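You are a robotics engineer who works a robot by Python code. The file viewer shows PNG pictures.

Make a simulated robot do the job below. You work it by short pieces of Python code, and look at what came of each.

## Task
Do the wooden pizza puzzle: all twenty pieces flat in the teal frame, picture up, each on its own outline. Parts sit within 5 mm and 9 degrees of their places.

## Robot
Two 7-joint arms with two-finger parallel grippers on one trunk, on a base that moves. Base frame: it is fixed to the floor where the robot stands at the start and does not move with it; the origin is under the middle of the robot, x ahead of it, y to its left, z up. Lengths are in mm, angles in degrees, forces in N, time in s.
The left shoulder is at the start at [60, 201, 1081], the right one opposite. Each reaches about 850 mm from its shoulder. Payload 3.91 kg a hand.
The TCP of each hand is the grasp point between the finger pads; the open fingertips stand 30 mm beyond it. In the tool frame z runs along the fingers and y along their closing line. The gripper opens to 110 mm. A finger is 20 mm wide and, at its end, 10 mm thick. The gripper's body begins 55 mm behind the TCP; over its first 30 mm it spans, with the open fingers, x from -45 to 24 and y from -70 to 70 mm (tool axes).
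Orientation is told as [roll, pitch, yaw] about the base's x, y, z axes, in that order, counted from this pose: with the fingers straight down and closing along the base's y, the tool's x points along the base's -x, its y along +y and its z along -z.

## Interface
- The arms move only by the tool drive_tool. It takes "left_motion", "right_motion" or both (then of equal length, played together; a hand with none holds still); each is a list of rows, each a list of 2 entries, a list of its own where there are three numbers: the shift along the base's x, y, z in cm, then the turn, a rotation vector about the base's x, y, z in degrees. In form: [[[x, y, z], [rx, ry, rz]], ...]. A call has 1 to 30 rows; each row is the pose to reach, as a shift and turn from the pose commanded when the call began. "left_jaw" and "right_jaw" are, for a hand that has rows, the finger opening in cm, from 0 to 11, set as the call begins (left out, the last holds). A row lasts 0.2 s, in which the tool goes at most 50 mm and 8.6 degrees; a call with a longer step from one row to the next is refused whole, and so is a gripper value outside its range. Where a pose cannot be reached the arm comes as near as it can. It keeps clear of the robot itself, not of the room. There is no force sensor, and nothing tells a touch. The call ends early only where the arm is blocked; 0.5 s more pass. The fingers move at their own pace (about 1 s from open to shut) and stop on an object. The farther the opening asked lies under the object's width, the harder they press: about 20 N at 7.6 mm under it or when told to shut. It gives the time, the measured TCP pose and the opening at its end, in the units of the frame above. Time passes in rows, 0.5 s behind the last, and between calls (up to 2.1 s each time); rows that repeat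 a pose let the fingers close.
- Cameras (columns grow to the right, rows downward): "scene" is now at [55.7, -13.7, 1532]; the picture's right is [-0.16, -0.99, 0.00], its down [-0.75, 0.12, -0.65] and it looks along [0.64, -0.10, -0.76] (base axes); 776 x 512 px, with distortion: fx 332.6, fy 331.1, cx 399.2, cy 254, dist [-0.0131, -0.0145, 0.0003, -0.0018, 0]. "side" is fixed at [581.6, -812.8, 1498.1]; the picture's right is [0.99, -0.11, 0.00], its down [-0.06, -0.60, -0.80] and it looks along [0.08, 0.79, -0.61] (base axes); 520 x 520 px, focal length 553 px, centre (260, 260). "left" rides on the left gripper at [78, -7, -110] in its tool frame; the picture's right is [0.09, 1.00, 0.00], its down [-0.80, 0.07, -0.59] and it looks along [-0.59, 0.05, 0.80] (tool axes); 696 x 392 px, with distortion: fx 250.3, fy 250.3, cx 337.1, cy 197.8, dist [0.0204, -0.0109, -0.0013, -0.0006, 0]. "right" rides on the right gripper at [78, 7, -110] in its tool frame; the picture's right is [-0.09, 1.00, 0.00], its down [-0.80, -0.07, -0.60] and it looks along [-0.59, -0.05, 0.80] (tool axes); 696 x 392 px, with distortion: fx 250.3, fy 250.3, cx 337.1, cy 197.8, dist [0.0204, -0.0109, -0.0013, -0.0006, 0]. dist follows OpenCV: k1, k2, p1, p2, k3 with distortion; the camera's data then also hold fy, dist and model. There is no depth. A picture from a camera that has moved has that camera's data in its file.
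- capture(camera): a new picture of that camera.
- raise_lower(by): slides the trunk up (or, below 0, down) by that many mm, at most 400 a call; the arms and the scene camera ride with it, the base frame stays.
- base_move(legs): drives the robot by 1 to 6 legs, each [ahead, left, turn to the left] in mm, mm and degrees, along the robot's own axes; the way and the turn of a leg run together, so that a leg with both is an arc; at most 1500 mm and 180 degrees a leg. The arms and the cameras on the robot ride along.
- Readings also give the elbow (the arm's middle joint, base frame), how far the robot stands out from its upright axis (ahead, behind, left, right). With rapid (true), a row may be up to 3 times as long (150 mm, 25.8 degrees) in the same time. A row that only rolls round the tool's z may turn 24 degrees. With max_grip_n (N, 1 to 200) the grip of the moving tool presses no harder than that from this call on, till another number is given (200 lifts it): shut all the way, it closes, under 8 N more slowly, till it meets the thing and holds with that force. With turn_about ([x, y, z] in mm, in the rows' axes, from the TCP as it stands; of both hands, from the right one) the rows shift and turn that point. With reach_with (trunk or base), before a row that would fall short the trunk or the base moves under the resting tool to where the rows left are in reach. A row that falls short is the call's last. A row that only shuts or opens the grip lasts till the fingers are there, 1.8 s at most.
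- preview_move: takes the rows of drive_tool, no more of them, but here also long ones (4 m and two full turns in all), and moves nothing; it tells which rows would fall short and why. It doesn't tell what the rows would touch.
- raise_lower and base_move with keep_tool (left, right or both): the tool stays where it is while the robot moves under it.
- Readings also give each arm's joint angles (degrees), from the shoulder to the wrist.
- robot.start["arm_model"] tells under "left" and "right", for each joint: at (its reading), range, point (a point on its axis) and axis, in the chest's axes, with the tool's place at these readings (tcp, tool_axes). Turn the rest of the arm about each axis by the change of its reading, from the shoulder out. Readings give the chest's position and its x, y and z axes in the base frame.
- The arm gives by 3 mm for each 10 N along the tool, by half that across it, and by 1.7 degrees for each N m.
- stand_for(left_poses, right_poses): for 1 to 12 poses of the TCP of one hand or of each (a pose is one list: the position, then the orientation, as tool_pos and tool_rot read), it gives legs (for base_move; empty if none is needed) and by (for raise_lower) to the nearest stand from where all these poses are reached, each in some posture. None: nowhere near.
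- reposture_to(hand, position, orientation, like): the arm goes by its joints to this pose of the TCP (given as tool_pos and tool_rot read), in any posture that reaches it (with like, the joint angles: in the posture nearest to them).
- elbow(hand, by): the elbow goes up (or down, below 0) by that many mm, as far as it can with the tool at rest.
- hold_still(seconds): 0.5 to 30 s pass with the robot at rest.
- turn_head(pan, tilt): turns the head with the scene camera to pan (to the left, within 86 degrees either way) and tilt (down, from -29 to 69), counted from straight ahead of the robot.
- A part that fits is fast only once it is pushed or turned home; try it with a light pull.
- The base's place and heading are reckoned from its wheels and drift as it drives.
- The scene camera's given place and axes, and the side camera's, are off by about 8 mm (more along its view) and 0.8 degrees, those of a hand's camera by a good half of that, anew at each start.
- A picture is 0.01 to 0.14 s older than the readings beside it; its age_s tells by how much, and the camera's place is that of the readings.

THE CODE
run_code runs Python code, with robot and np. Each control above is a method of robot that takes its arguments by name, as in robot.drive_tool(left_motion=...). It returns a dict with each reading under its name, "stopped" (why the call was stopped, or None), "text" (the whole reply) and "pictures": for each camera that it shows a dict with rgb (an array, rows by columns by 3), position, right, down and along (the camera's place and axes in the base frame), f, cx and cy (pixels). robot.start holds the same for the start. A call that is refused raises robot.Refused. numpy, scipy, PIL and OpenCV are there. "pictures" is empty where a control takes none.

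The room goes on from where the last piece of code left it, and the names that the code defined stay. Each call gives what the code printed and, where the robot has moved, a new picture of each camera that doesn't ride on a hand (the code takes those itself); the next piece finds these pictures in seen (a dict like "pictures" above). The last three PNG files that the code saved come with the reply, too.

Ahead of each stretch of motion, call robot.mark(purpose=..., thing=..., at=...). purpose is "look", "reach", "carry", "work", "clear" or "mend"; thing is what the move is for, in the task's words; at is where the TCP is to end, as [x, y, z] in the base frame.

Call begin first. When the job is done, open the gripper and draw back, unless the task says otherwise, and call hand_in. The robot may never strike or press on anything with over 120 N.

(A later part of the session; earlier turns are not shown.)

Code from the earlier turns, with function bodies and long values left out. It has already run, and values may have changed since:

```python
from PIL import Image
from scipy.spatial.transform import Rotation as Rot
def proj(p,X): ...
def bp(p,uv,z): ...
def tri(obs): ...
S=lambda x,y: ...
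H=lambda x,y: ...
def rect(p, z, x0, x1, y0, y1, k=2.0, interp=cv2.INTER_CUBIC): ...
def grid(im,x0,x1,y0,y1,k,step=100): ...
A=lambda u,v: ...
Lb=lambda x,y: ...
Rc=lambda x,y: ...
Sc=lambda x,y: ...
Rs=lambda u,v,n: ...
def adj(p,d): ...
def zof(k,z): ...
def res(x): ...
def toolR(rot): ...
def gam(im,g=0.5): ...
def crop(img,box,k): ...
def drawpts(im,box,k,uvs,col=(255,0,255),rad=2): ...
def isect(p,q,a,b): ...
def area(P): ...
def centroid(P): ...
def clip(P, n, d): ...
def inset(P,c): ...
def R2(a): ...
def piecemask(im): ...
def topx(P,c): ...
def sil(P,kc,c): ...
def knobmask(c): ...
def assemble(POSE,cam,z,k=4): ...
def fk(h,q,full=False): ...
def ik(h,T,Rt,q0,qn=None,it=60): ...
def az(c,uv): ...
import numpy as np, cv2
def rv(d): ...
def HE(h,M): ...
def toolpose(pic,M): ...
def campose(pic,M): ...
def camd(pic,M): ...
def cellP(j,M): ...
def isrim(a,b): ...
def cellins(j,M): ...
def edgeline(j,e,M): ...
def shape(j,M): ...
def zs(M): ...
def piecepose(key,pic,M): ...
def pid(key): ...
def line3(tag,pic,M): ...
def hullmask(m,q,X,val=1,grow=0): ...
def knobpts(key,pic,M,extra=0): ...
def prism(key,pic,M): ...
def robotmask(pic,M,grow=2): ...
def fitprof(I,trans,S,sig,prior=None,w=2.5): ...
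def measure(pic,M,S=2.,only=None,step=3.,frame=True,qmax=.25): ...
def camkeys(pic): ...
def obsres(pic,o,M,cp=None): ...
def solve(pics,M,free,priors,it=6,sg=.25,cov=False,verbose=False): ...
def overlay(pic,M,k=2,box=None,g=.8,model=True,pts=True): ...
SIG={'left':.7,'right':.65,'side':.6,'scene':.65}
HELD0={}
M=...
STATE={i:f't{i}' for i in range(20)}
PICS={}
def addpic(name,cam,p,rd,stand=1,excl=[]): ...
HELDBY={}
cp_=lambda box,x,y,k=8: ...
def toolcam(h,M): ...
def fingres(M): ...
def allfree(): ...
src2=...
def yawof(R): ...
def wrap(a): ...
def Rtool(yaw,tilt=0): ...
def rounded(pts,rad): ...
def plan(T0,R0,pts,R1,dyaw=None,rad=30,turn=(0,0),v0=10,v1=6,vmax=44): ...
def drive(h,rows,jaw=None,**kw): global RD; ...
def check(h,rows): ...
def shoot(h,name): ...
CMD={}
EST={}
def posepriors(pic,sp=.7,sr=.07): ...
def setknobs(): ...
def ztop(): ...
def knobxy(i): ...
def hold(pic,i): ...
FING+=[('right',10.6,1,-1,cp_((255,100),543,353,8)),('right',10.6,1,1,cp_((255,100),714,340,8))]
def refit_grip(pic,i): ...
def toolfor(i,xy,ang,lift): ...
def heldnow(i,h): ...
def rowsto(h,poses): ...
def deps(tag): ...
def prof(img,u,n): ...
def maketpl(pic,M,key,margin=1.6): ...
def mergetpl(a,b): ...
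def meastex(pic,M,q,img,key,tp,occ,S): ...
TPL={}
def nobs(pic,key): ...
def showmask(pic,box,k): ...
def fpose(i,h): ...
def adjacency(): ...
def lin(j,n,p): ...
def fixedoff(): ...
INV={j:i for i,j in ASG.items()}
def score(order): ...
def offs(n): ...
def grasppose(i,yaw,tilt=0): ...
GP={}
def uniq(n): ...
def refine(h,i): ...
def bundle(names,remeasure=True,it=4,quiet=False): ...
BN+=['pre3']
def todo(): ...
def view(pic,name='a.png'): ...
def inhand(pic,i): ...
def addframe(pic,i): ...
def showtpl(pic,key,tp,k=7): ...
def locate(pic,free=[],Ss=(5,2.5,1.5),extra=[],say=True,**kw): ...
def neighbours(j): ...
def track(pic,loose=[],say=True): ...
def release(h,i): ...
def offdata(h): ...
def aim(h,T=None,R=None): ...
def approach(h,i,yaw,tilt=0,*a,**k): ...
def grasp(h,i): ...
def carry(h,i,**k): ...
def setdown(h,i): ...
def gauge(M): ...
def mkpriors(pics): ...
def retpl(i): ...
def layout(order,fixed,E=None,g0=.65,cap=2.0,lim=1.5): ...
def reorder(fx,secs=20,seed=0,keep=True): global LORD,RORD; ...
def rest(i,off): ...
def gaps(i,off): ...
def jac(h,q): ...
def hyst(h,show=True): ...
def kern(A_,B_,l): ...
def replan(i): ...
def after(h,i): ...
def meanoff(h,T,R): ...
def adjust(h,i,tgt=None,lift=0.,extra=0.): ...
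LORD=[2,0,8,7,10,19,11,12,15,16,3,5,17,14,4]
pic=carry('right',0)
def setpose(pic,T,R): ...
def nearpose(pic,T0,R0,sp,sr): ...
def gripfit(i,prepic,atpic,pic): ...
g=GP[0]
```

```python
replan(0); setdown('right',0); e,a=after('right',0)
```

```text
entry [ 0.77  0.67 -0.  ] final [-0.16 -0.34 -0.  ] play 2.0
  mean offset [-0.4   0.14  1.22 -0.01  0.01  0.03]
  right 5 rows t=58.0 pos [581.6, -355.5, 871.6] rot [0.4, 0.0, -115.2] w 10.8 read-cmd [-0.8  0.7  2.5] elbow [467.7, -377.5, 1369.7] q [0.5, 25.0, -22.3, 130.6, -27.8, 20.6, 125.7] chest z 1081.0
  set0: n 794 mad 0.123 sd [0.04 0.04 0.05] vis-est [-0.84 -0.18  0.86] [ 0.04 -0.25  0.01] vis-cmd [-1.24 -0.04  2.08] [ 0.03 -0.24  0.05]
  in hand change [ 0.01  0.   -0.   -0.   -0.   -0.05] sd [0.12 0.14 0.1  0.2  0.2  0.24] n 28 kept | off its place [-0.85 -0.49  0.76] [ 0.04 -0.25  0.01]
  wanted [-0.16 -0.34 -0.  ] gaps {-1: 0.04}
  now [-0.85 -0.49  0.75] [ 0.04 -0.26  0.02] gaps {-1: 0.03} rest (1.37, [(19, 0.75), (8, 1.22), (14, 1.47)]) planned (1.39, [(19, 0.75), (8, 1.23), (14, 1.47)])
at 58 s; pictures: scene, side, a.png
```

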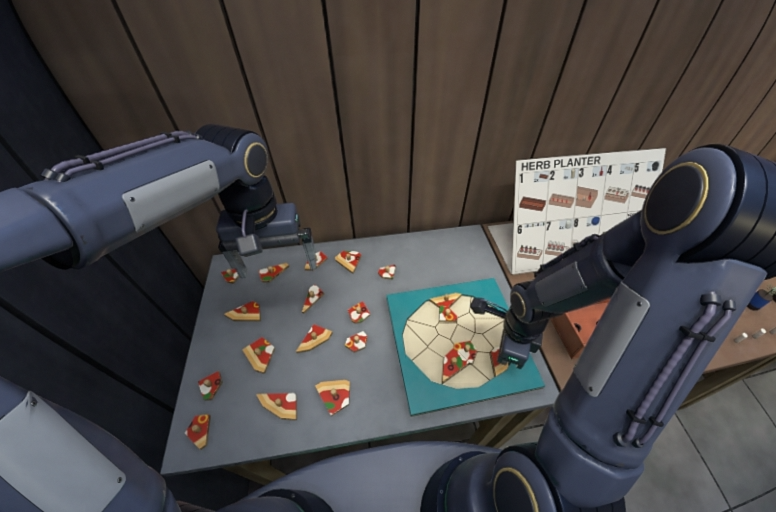

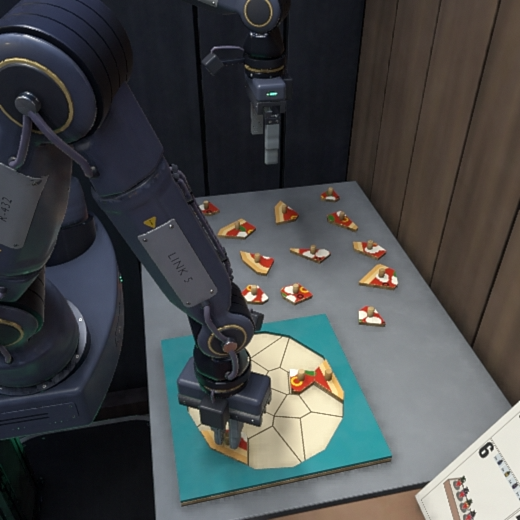

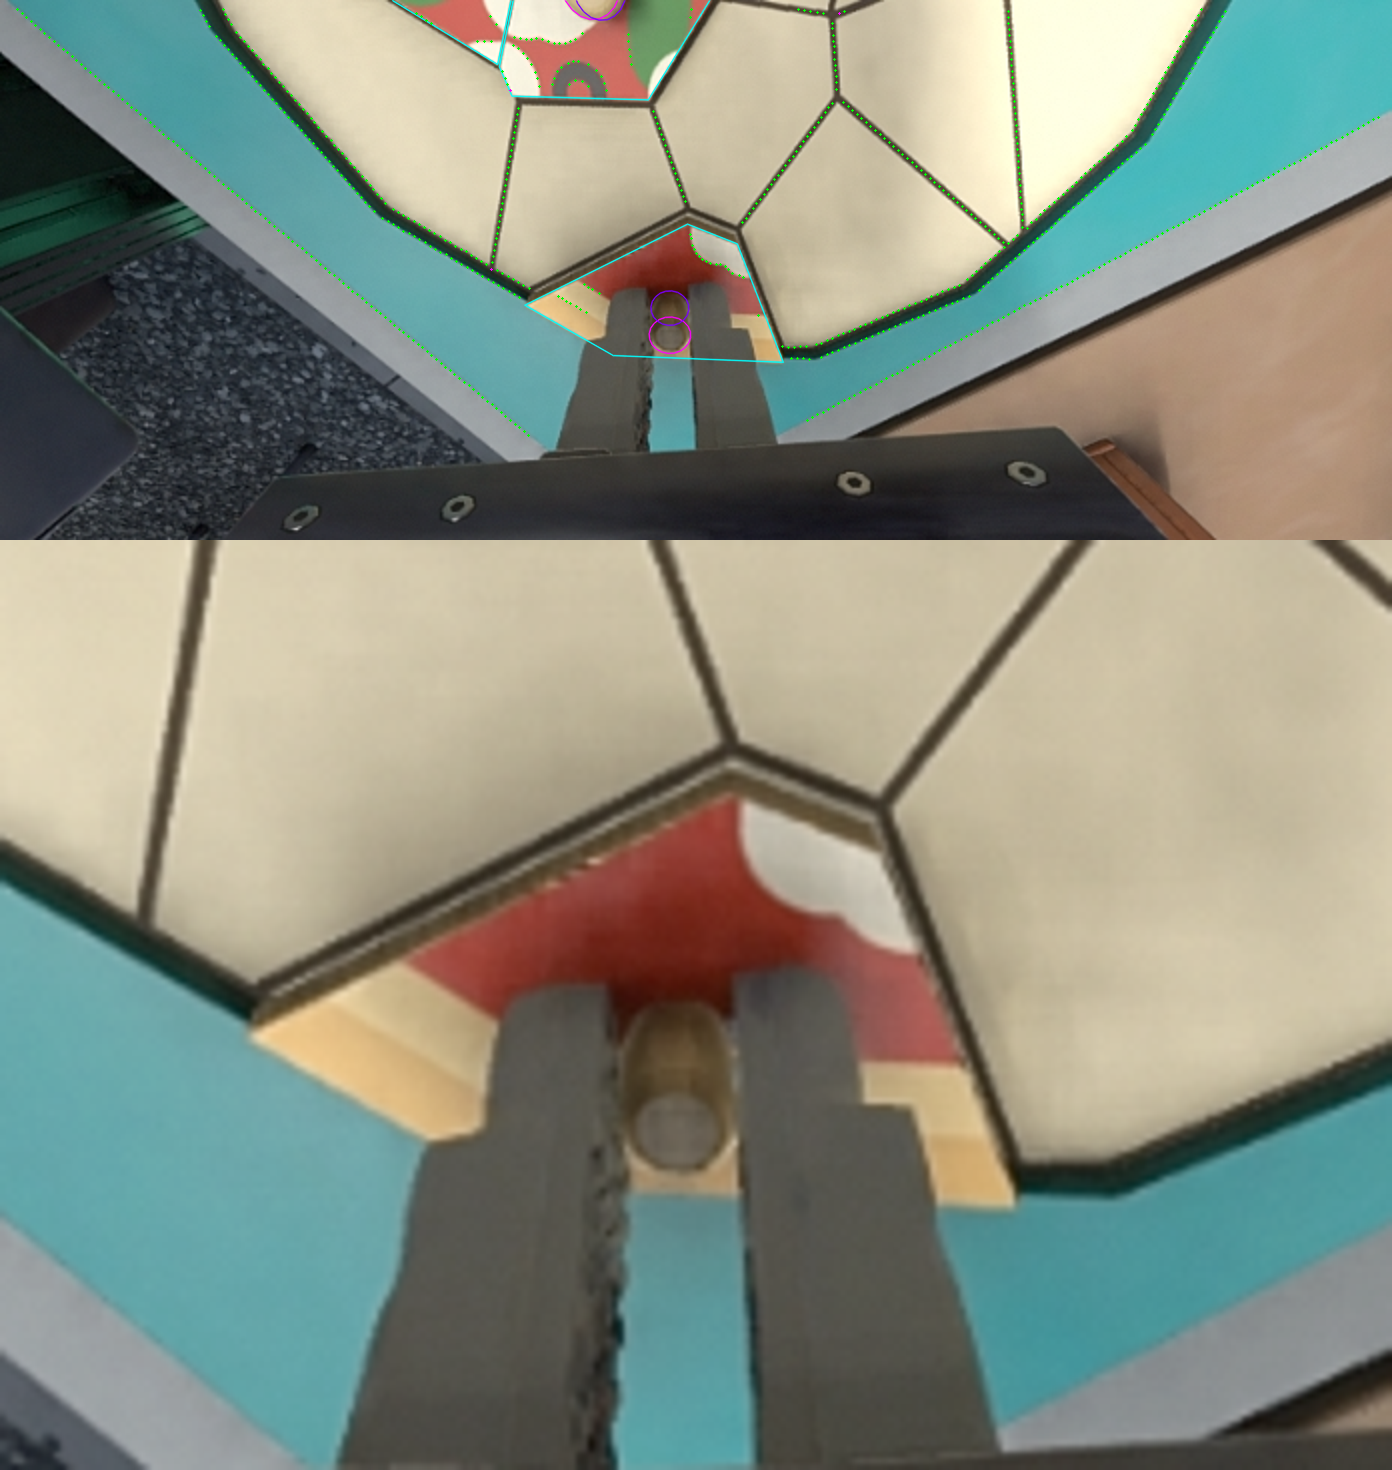

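```python
release('right',0); RORD=[]
layout.__defaults__=(None,.35,2.0,1.5)
print(fixedoff()); cands=[]
for sd_,o in enumerate([[10,2,5,0,11,12,15,19,8,3,16,7,17,4,14],[19,10,11,12,0,15,8,7,2,3,5,16,17,14,4],[8,7,19,10,0,12,11,15,2,3,5,16,4,14,17],[8,7,5,17,4,3,2,14,16,19,15,10,11,0,12]]):
    LORD=o; c=reorder(fixedoff(),25,sd_); cands.append((c,list(LORD)))
LORD=min(cands)[1]; print(LORD,[INV[j] for j in LORD])
```

```text
right 1 rows t=59.0 pos [581.3, -355.8, 871.4] rot [0.3, 0.2, -115.1] w 24.1 read-cmd [-1.1  0.4  2.3] elbow [467.7, -377.5, 1369.7] q [0.7, 25.0, -22.2, 130.6, -27.7, 20.7, 125.6] chest z 1081.0
  rel0: n 802 mad 0.121 sd [0.04 0.04 0.05] vis-est [-0.24 -0.28 -0.27] [ 0.05  0.07 -0.03] vis-cmd [-1.49 -0.33  1.8 ] [ 0.08 -0.18  0.02]
  released: off [-0.75 -0.39  0.02] shift [ 0.1  0.1 -0. ] sd [0.08 0.12 0.18] n 60
{6: array([-0.75229431, -0.39342531,  0.0182784 ]), 18: array([ 0.52299331,  1.01007085, -0.02533111]), 9: array([ 0.90522839,  0.36423723, -0.13717746]), 13: array([ 1.70968224,  0.23463429, -0.41061535]), 1: array([ 0.59612777,  0.02154484, -0.228682  ])}
  cost 1.098 [] [10, 0, 11, 12, 2, 19, 5, 8, 3, 7, 4, 15, 16, 17, 14] [(19, 0.94), (8, 1.22), (7, 1.73), (17, 1.67), (14, 1.67)]
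  cost 1.098 [] [2, 10, 3, 5, 11, 8, 0, 12, 7, 4, 19, 15, 16, 14, 17] [(8, 1.22), (7, 1.73), (19, 0.94), (14, 1.67), (17, 1.67)]
  cost 1.098 [] [0, 8, 5, 7, 2, 10, 11, 3, 12, 19, 15, 4, 16, 17, 14] [(8, 1.22), (7, 1.73), (19, 0.94), (17, 1.67), (14, 1.67)]
  cost 1.098 [] [8, 5, 2, 3, 10, 0, 11, 4, 12, 7, 19, 15, 16, 14, 17] [(8, 1.22), (7, 1.73), (19, 0.94), (14, 1.67), (17, 1.67)]
[0, 8, 5, 7, 2, 10, 11, 3, 12, 19, 15, 4, 16, 17, 14] [5, 17, 18, 16, 6, 14, 13, 10, 7, 11, 4, 9, 15, 12, 8]
at 59 s; pictures: scene, side
```

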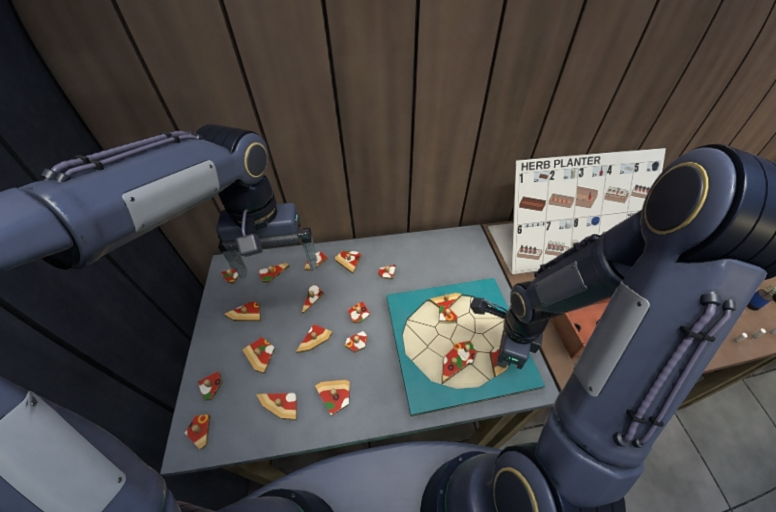

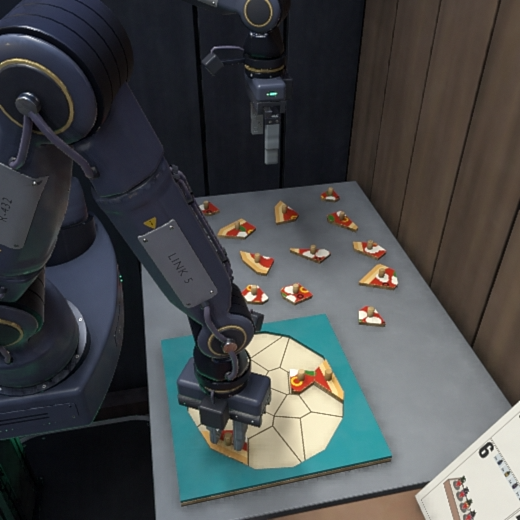

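```python
LORD=[10,11,5,2,0,3,8,7,12,19,15,4,16,17,14]; c,L=layout(LORD,fixedoff()); print(c,[(j,round(float(v[2]),2)) for j,v in L.items()])
src2=src2.replace("v0=10,v1=6,vmax=44):","v0=10,v1=6,vmax=44,N=0):").replace("N=int(np.ceil(t[-1]))","N=max(N,int(np.ceil(t[-1])))"); exec(src2)
# left wall from plank seams: side camera against the left hand camera
cs=camd(PICS['side0'],M); cl1=camd(PICS['left1'],M); cl0=camd(PICS['left0'],M)
for a_ in [(203,100),(284,100)]:
    print([isect(cs['position'][:2],cs['position'][:2]+az(cs,a_),c_['position'][:2],c_['position'][:2]+az(c_,b_)).round().tolist() for c_,b_ in[(cl1,(600,43)),(cl1,(580,210)),(cl0,(560,35)),(cl0,(560,215))]])
aim('right'); T0,R0=EST['right']; park=np.array([410,-590,1010.])
i=14; yaw=-20; Tg,Rg=grasppose(i,yaw); T1=Tg+[0,0,30]; EST['left']=toolpose(PICS['left1'],M)
fr=lambda N=0:plan(T0,R0,[T0+[0,0,70],park],Rtool(-100),rad=[(45,90)],turn=(40,0),N=N); fl=lambda N=0:plan(*EST['left'],[T1+[0,0,60],T1],Rg,rad=[(120,55)],turn=(0,10),N=N)
N=max(len(fr()),len(fl())); rr_,rl_=fr(N),fl(N); t=robot.preview_move(left_motion=rl_,right_motion=rr_)['text']; print(N,t); assert 'every row is in reach' in t
what='puzzle piece (large crust piece with leaf)'
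robot.mark(purpose='reach',thing=what,at=Tg.round().tolist())
RD=robot.drive_tool(left_motion=rl_,right_motion=rr_,left_jaw=2.4); print(RD['text'])
for h,rows in(('left',rl_),('right',rr_)):
    for D in(CMD,EST): D[h]=(D[h][0]+np.array(rows[-1][0])*10,rv(rows[-1][1])@D[h][1])
pic=shoot('left','pre14'); locate(pic,Ss=(6,3,1.5)); GP[14]=dict(yaw=yaw,tilt=0,pre=pic,what=what)
Image.fromarray(overlay(pic,M,2)).save('a.png'); Image.fromarray(overlay(pic,M,10,(265,90,395,190),pts=False,g=.7)).save('b.png')
```

```text
1.0979423813737617 [(10, 2.0), (11, 2.0), (5, 2.0), (2, 1.84), (0, 1.8), (3, 2.0), (8, 1.22), (7, 1.73), (12, 2.0), (19, 0.94), (15, 2.0), (4, 2.0), (16, 2.0), (17, 1.67), (14, 1.67)]
[[582.0, 367.0], [580.0, 4.0], [173.0, -58514.0], [583.0, 455.0]]
[[642.0, -384.0], [777.0, 464.0], [371.0, -2090.0], [843.0, 881.0]]
11 every row is in reach
time: 62.4
left_tool_pos: [636.0, 180.1, 892.1]
left_tool_rot: [-0.1, -0.3, -20.1]
left_grip_width: 23.8
left_joint angles: [1.1, 33.1, -3.1, 112.4, -30.9, 37.0, -3.9]
left_elbow: [452.7, 232.2, 1342.3]
right_tool_pos: [410.2, -590.3, 1010.6]
right_tool_rot: [0.0, 0.1, -99.9]
right_grip_width: 24.1
right_joint angles: [15.5, -11.2, -52.3, 115.3, -19.8, 54.2, 45.6]
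right_elbow: [262.3, -385.9, 1394.2]
left joints allow a turn about the tool's z of: [190.0, -250.0]
right joints allow a turn about the tool's z of: [130.0, -260.0]
trunk travel left (down, up): [-525.0, 65.0]
robot x, y, heading: [239.1, -90.0, 5.2]
stands out: [477.0, 287.0, 366.0, 572.0]
chest position: [237.9, -88.0, 1080.6]
chest axes: [[0.9958, 0.0917, -0.001], [-0.0917, 0.9958, 0.0004], [0.001, -0.0003, 1.0]]
head pan, tilt: [-9.2, 49.5]
  pre14: n 551 mad 0.229 sd [0.07 0.05 0.08] vis-est [-0.22 -0.55  0.7 ] [-0.28 -0.22 -0.08] vis-cmd [ 0.11 -0.18  1.09] [-0.29 -0.21 -0.07]
at 62 s; pictures: scene, side, a.png, b.png
```

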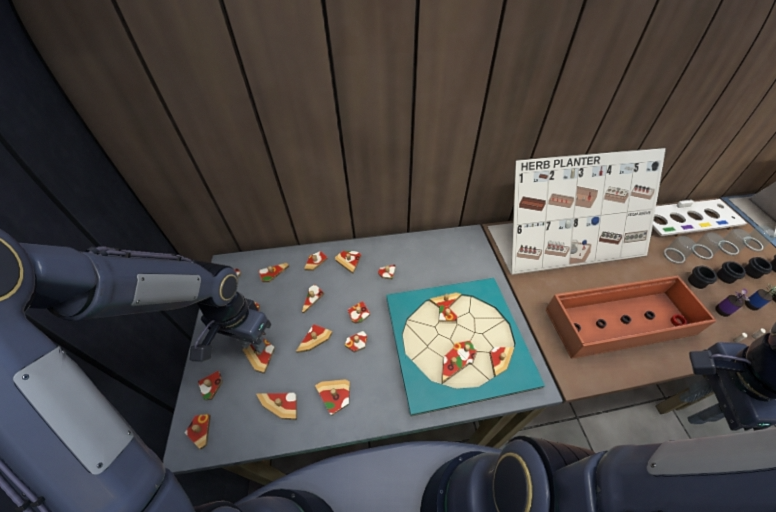

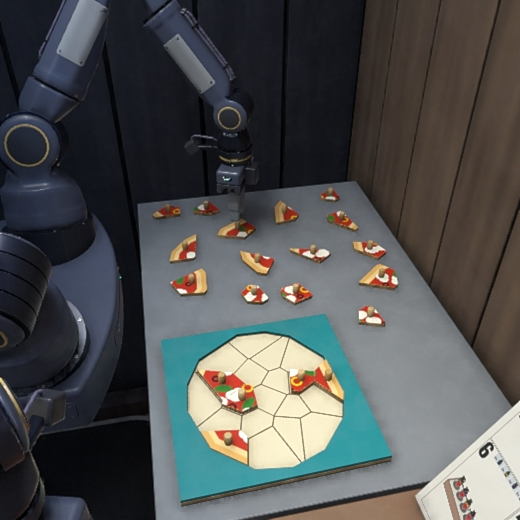

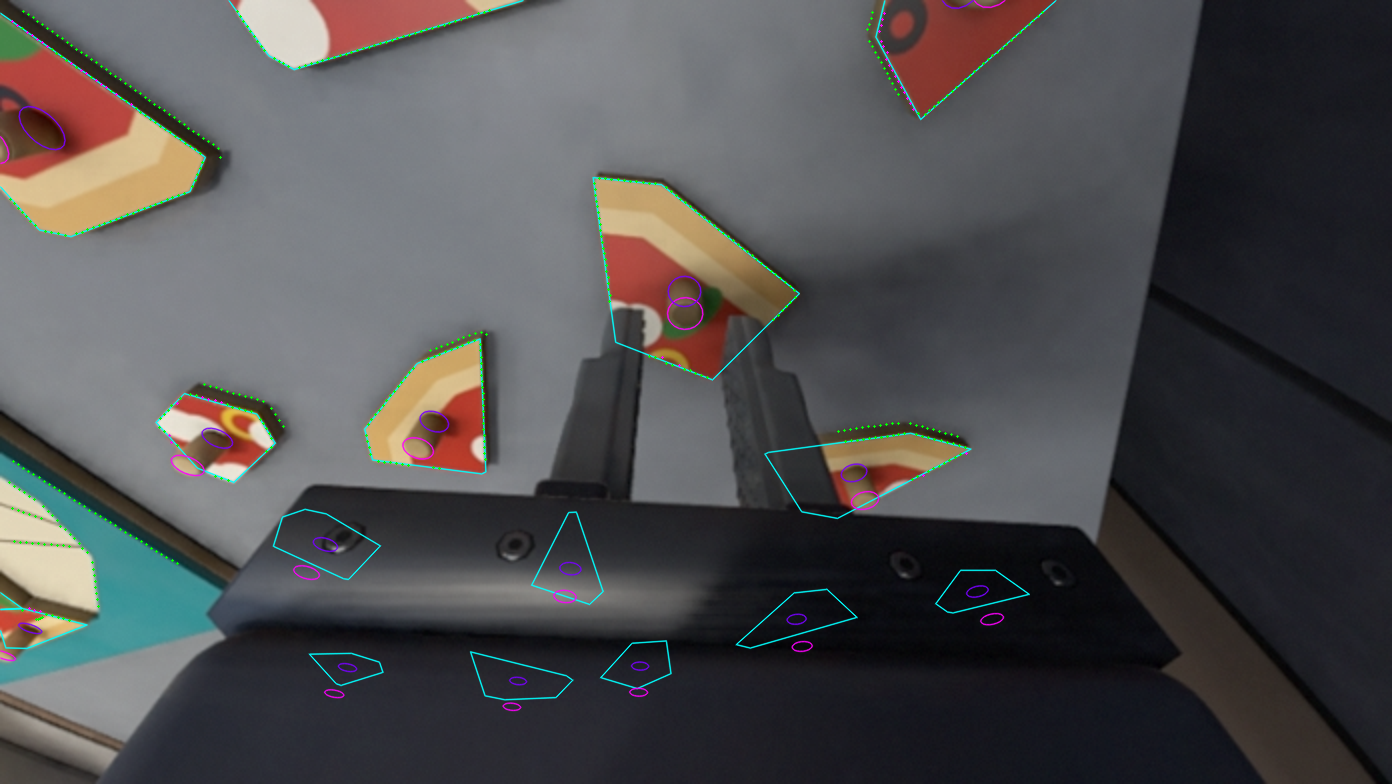

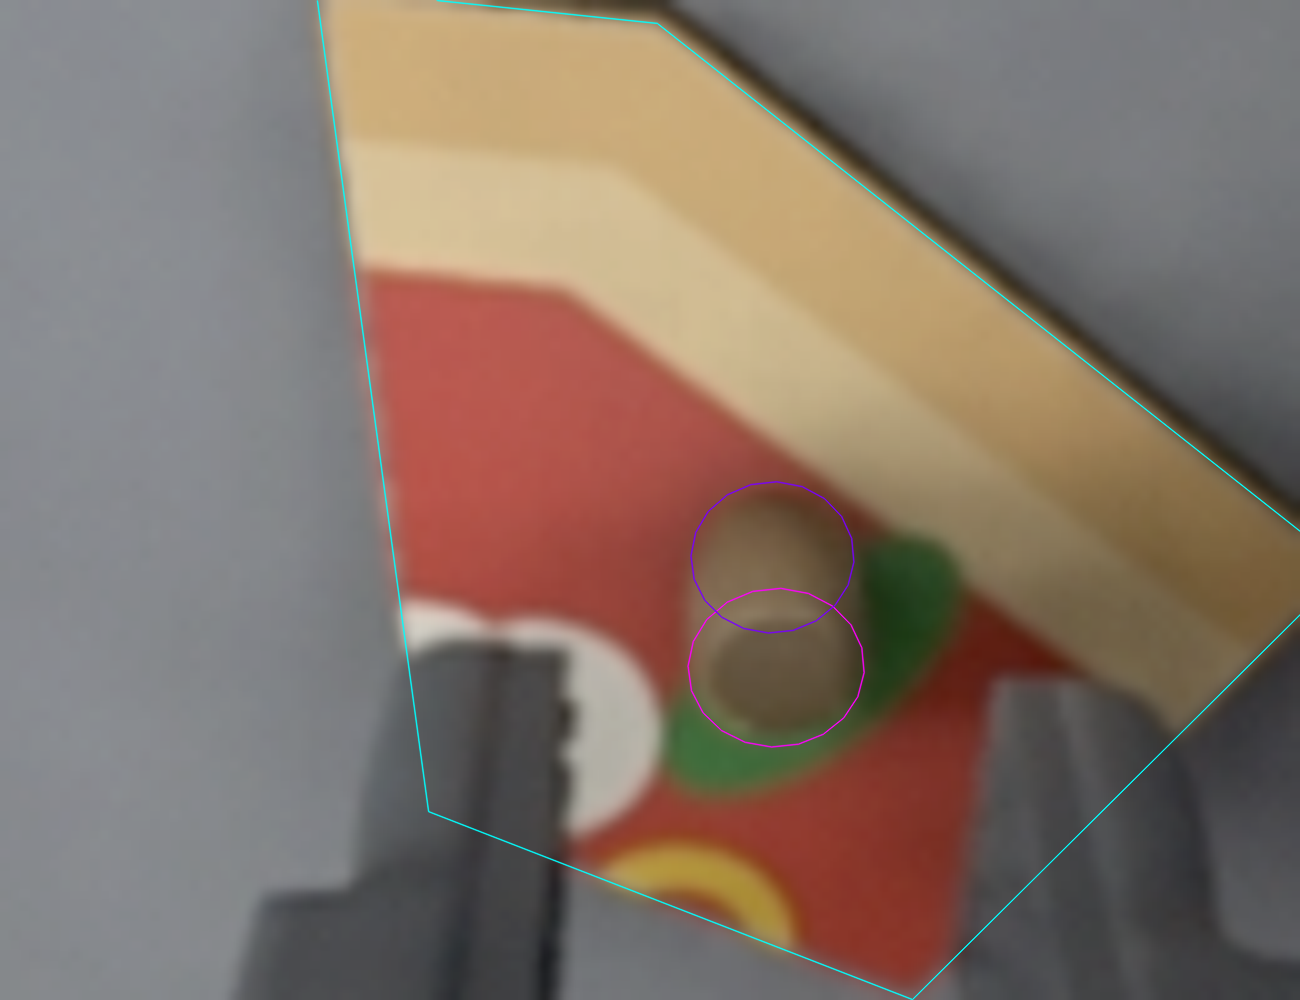

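```python
FING+=[('left',23.8,1,-1,cp_((265,90),566,650,10)),('left',23.8,1,1,cp_((265,90),996,677,10))]
def bestsig(pic):
    img=pic['p']['rgb'].astype(np.float32); out={}
    tp=maketpl(pic,M,[k for k in pic['keys'] if k[0]=='t' and pid(k)==int(pic['name'][3:])][0]); key=[k for k in pic['keys'] if pid(k)==int(pic['name'][3:])][0]; T,R=piecepose(key,pic,M); q=camd(pic,M)
    X=T+tp[:,:2]@R[:,:2].T; uv=proj(q,X); n=proj(q,X+.1*tp[:,4:6]@R[:,:2].T)-uv; n/=np.linalg.norm(n,axis=1)[:,None]
    for s_ in(.5,.6,.7,.8,.9,1.,1.1,1.2): out[s_]=round(float(np.median([f[1] for f in(fitprof(prof(img,u,v),[0.],1.,s_,None,2.5) for u,v in zip(uv,n)) if f])),4)
    return out
print(bestsig(PICS['pre14']),bestsig(PICS['pre2']))
BN.append('pre14'); bundle(BN,remeasure=False); print(fingres(M).round(1)); locate(PICS['pre14'],Ss=(1.5,))
```

```text
{0.5: 0.0378, 0.6: 0.0305, 0.7: 0.028, 0.8: 0.0276, 0.9: 0.0294, 1.0: 0.0324, 1.1: 0.034, 1.2: 0.0366} {0.5: 0.0319, 0.6: 0.0258, 0.7: 0.0223, 0.8: 0.0227, 0.9: 0.0247, 1.0: 0.0285, 1.1: 0.0332, 1.2: 0.0364}
n 14804 mad px 0.125 last step 0.033
z [819.44   7.81   9.21  14.89] [0.07 0.03 0.07 0.07]
ins [0.6  1.01] [0.02 0.04]
wo [1.25] [0.03]
he_left [-0.47 -2.51  6.35 -0.18 -0.16  0.2 ] [0.24 0.18 0.32 0.04 0.05 0.05]
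he_right [-7.14 -0.36  2.3  -0.29  0.02 -0.29] [0.14 0.11 0.16 0.02 0.02 0.03]
fing [ 9.58  0.86 29.95] [0.1  0.1  0.23]
[-0.3  0.7 -0.1  0.4  0.3 -0.5 -0.6 -0.4 -0.7 -0.7  0.1 -1.5 -0.3  0.6  0.1  0.9 -0.5  0.3  0.  -0.4  0.7  0.3 -0.3  0.3  0.2 -0.8  0.2  0.2]
  pre14: n 551 mad 0.169 sd [0.07 0.05 0.07] vis-est [-0.27 -0.65  0.93] [-0.25 -0.21 -0.08] vis-cmd [ 0.06 -0.27  1.32] [-0.26 -0.2  -0.08]
at 62 s; pictures: none, as the robot has not moved
```

```python
SIG['left']=.77; SIG['right']=.7
def grasp(h,i):
    aim(h); g=GP[i]; Tg,Rg=grasppose(i,g['yaw'],g['tilt'])
    rows=plan(*EST[h],[Tg+[0,0,17],Tg],Rg,rad=8,turn=(0,12),v0=5,v1=3,vmax=14)
    drive(h,rows); pic=shoot(h,uniq(f'at{i}')); key=STATE[i]; v=M[key].copy(); setpose(pic,*EST[h])
    locate(pic,[key],Ss=(4,2,1.5),extra=[([key],lambda M:(M[key]-v)/[.15,.15,.2])])
    r=np.concatenate([obsres(pic,o,M) for o in pic['obs'] if o['tag'][1]==key]+[np.zeros(0)]); T,R=EST[h]; kt=(np.r_[knobxy(i),ztop()+10.5]-T)@R
    print('  knob in tool',kt.round(2),'n',len(r),'good',(np.abs(r)<.6).sum()); g['at']=pic
    if (np.abs(r)<.6).sum()<20 or np.abs(kt[:2]).max()>2.5: Image.fromarray(overlay(pic,M,2)).save('a.png'); raise RuntimeError('piece not as expected')
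    r=drive(h,[[[0,0,0],[0,0,0]]],jaw=3); g['grip']=shoot(h,uniq(f'grip{i}'))
    if not 9.5<r[h+'_grip_width']<12.5: raise RuntimeError('odd grip width')
_shoot=shoot
def shoot(h,name):
    pic=_shoot(h,name); setpose(pic,(pic['est'][0]*2+pic['T'])/3,pic['R']); return pic
def view(pic,name='a.png'):
    b=(222,70,454,225) if pic['cam']=='right' else (226,80,458,235)
    Image.fromarray(np.vstack([overlay(pic,M,2,(0,0,696,270)),crop(gam(pic['p']['rgb'],.8),b,6)])).save(name)
def gview(i): Image.fromarray(np.vstack([overlay(GP[i][n],M,5,(225,85,455,215),g=.7) for n in('at','grip')])).save('b.png')
grasp('left',14); refine('left',14)
pic=carry('left',14); addframe(pic,14); track(pic); view(pic); gview(14)
```

```text
left 3 rows t=63.5 pos [636.5, 180.3, 859.6] rot [0.2, 0.3, -20.1] w 23.8 read-cmd [-0.2 -0.6 -0. ] elbow [479.1, 230.7, 1330.3] q [0.9, 38.1, -5.2, 112.2, -33.0, 32.6, -1.8] chest z 1080.6
  at14: n 471 mad 0.186 sd [0.06 0.05 0.07] vis-est [-0.26 -0.53 -0.29] [ 0.29  0.31 -0.07] vis-cmd [-0.21 -0.76  0.85] [ 0.1   0.17 -0.12]
  knob in tool [-0.21  0.62 22.71] n 110 good 108
  left 1 rows t=64.2 pos [638.0, 181.5, 861.4] rot [0.2, 0.4, -20.1] w 10.9 read-cmd [1.3 0.6 1.8] elbow [475.8, 233.7, 1330.5] q [1.0, 38.0, -5.2, 112.1, -33.0, 32.8, -2.0] chest z 1080.6
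  table pose change [ 0.   -0.06 -0.03] sd [0.16 0.16 0.11] z [819.47   7.8    9.19  14.86] ins [0.6  1.01] he [-0.47 -2.51  6.24 -0.18 -0.15  0.2 ]
  grip14: n 563 mad 0.140 sd [0.06 0.05 0.07] vis-est [-0.17  0.54  0.24] [ 0.01  0.04 -0.02] vis-cmd [-0.38 -0.22  1.09] [ 0.11  0.21 -0.14]
  held [ 0.41  0.03 33.43 -0.03 -0.08  0.02] change [-0.5  -0.35  0.31 -0.03 -0.08  0.02] sd [0.06 0.07 0.12 0.19 0.19 0.13] n 191 tpl 95 knob in tool [-0.73  0.21 33.43]
  entry [ 2.87  0.95 -0.  ] final [-0. -0. -0.] play 2.0
  left 14 rows t=67.4 pos [584.5, -196.4, 881.7] rot [0.3, 0.4, -20.1] w 10.8 read-cmd [-0.4 -0.1  1.4] elbow [490.2, -0.7, 1312.6] q [-46.2, 59.6, 4.5, 95.2, -24.8, 44.0, 44.4] chest z 1080.1
  hov14: n 1014 mad 0.207 sd [0.03 0.04 0.03] vis-est [-0.02  0.58  0.35] [ 0.05 -0.04  0.34] vis-cmd [-0.15  0.04  1.26] [0.04 0.   0.24]
  in hand change [-0.   -0.03 -0.   -0.   -0.01 -0.07] sd [0.14 0.15 0.1  0.2  0.2  0.3 ] n 51 kept | off its place [ 2.87  1.55 11.65] [ 0.05 -0.04  0.34]
  grip14: n 562 mad 0.138 sd [0.06 0.05 0.07] vis-est [-0.21  0.52  0.29] [ 0.02  0.04 -0.01] vis-cmd [-0.42 -0.24  1.15] [ 0.12  0.2  -0.14]
  held [ 0.41  0.05 33.47 -0.03 -0.08  0.02] change [-0.5  -0.35  0.31 -0.03 -0.08  0.02] sd [0.06 0.07 0.12 0.19 0.19 0.13] n 191 tpl 95 knob in tool [-0.74  0.22 33.46]
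  hov14: n 1014 mad 0.193 sd [0.03 0.04 0.03] vis-est [-0.05  0.57  0.45] [ 0.06 -0.04  0.34] vis-cmd [-0.18  0.04  1.36] [0.05 0.01 0.24]
  in hand change [-0.01 -0.03 -0.   -0.   -0.01 -0.07] sd [0.14 0.15 0.1  0.2  0.2  0.3 ] n 51 kept | off its place [ 2.84  1.56 11.71] [ 0.05 -0.03  0.34]
at 67 s; pictures: scene, side, a.png, b.png
```

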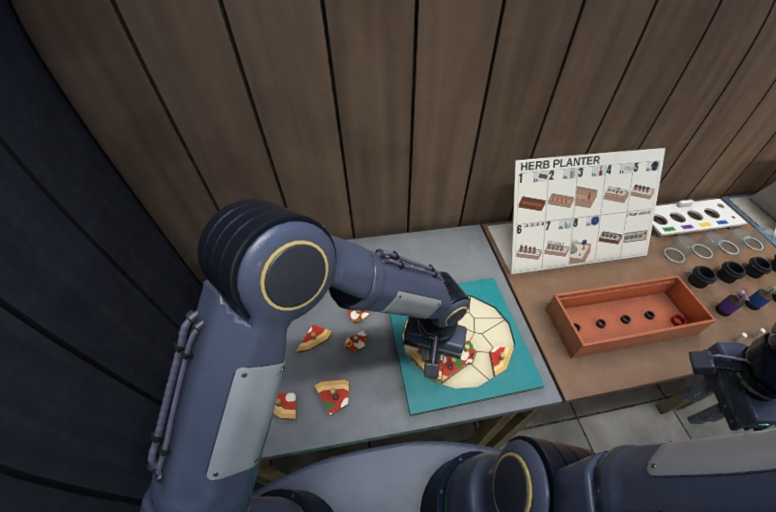

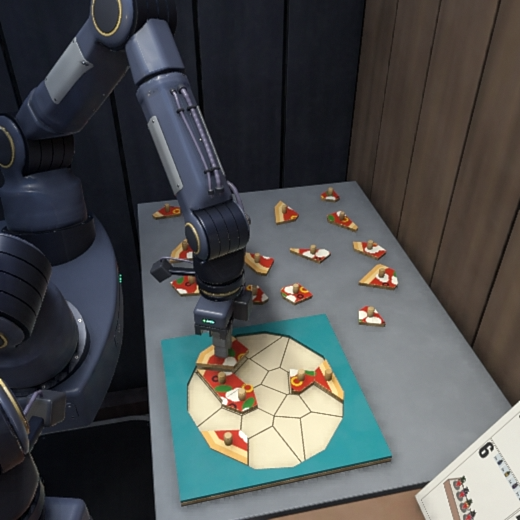

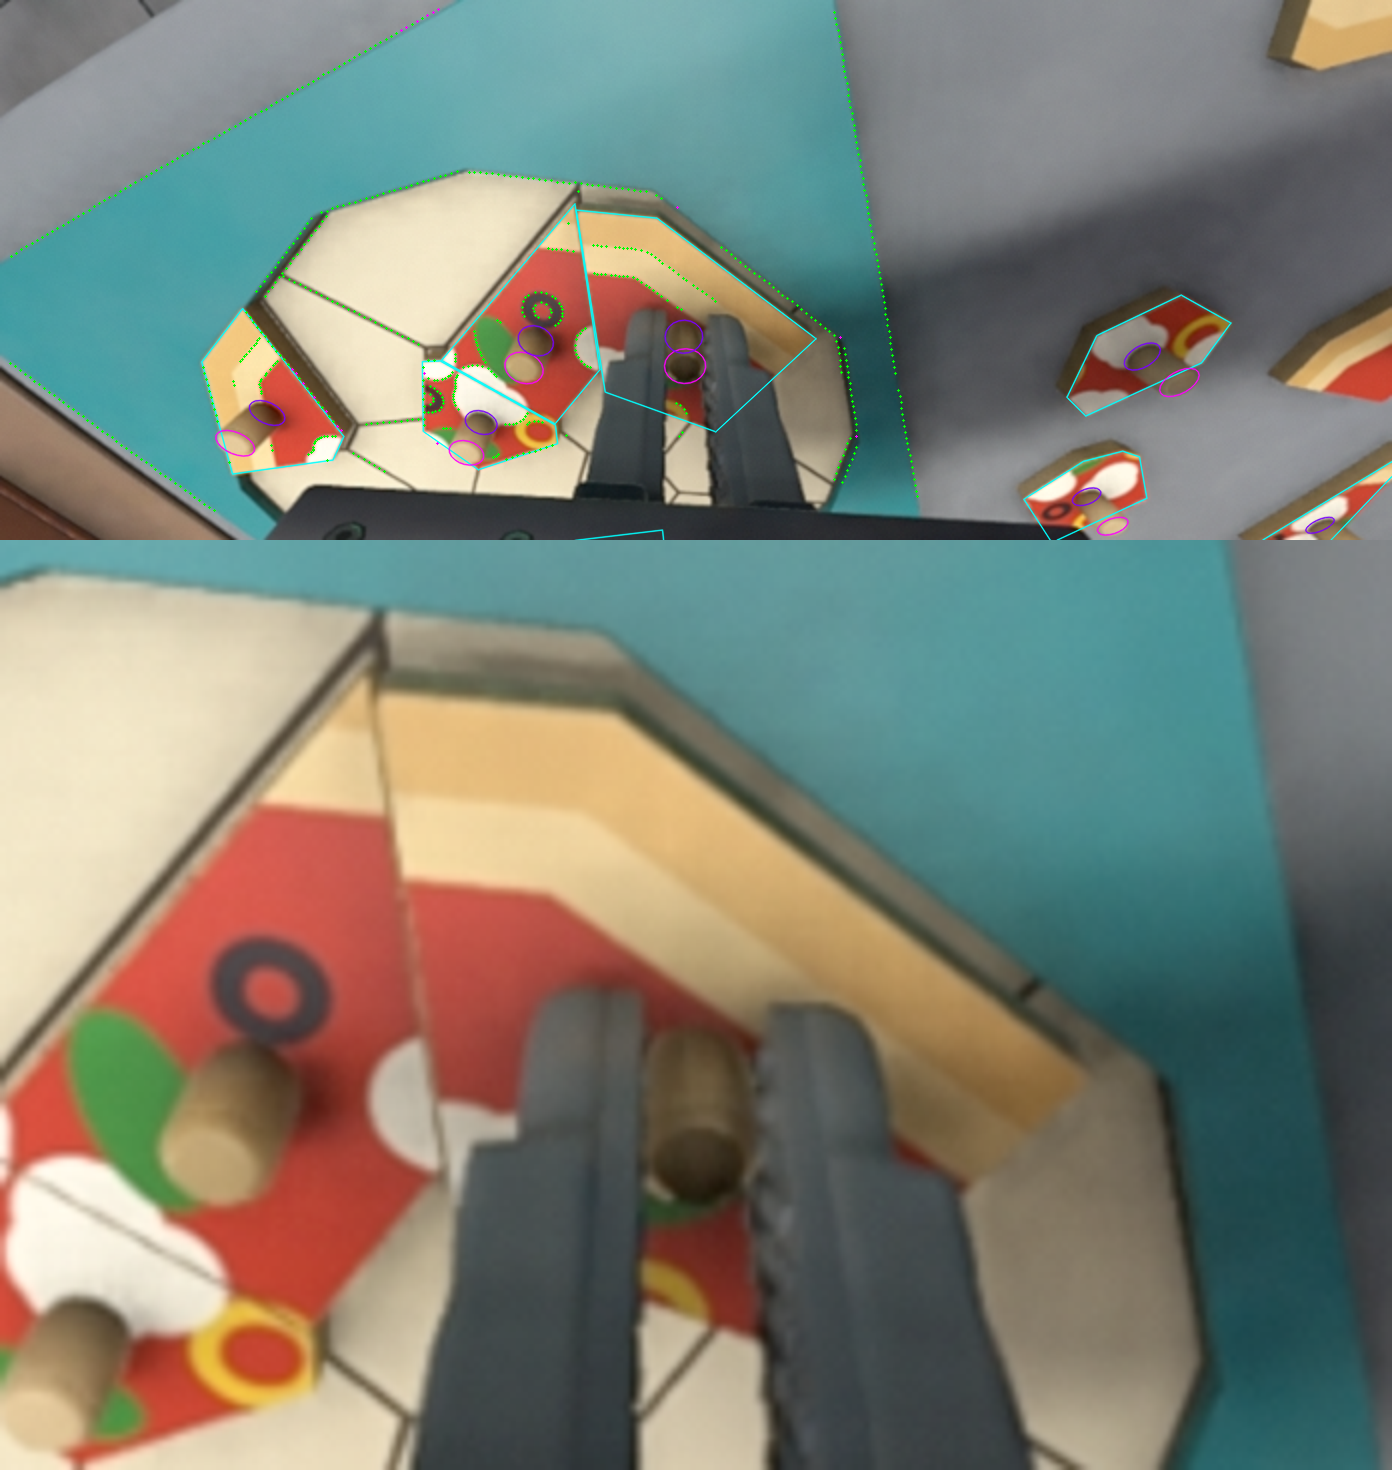

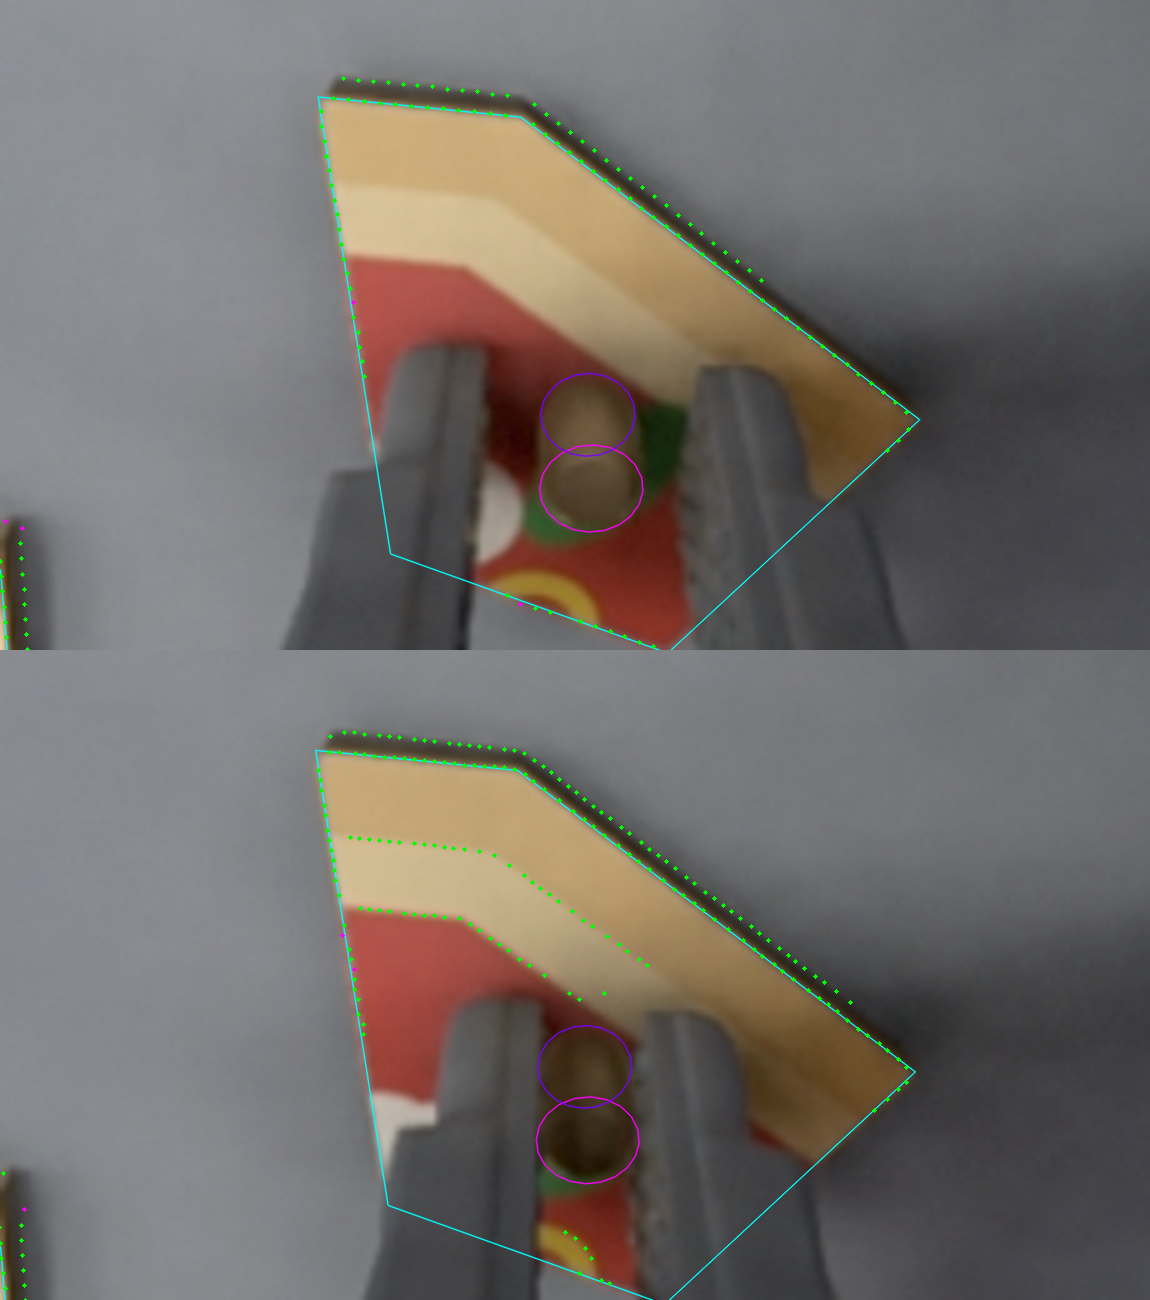

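```python
replan(14); setdown('left',14); e,a=after('left',14)
```

```text
entry [ 2.94  1.   -0.  ] final [-0. -0. -0.] play 2.0
  mean offset [-0.17 -0.37  1.09  0.02  0.04 -0.  ]
  left 5 rows t=68.7 pos [580.6, -196.9, 869.8] rot [0.4, 0.3, -20.6] w 10.8 read-cmd [-1.4  0.5  1.1] elbow [492.9, -9.0, 1308.1] q [-46.5, 61.0, 4.1, 95.6, -25.2, 42.2, 44.8] chest z 1080.1
  set14: n 892 mad 0.218 sd [0.02 0.04 0.03] vis-est [-0.8   0.51  0.04] [ 0.07 -0.05 -0.15] vis-cmd [-0.97  0.14  1.13] [ 0.09 -0.   -0.15]
  in hand change [-0.02 -0.01 -0.   -0.   -0.   -0.14] sd [0.14 0.16 0.1  0.2  0.2  0.3 ] n 51 kept | off its place [-0.77  0.56 -0.06] [ 0.07 -0.05 -0.15]
  wanted [-0. -0. -0.] gaps {9: 0.83, -1: 0.01}
  now [-0.71  0.6  -0.07] [ 0.06  0.01 -0.18] gaps {9: 0.82, -1: 0.03} rest (1.03, [(8, 1.29), (19, 0.94)]) planned (1.03, [(8, 1.29), (19, 0.94)])
at 69 s; pictures: scene, side, a.png
```

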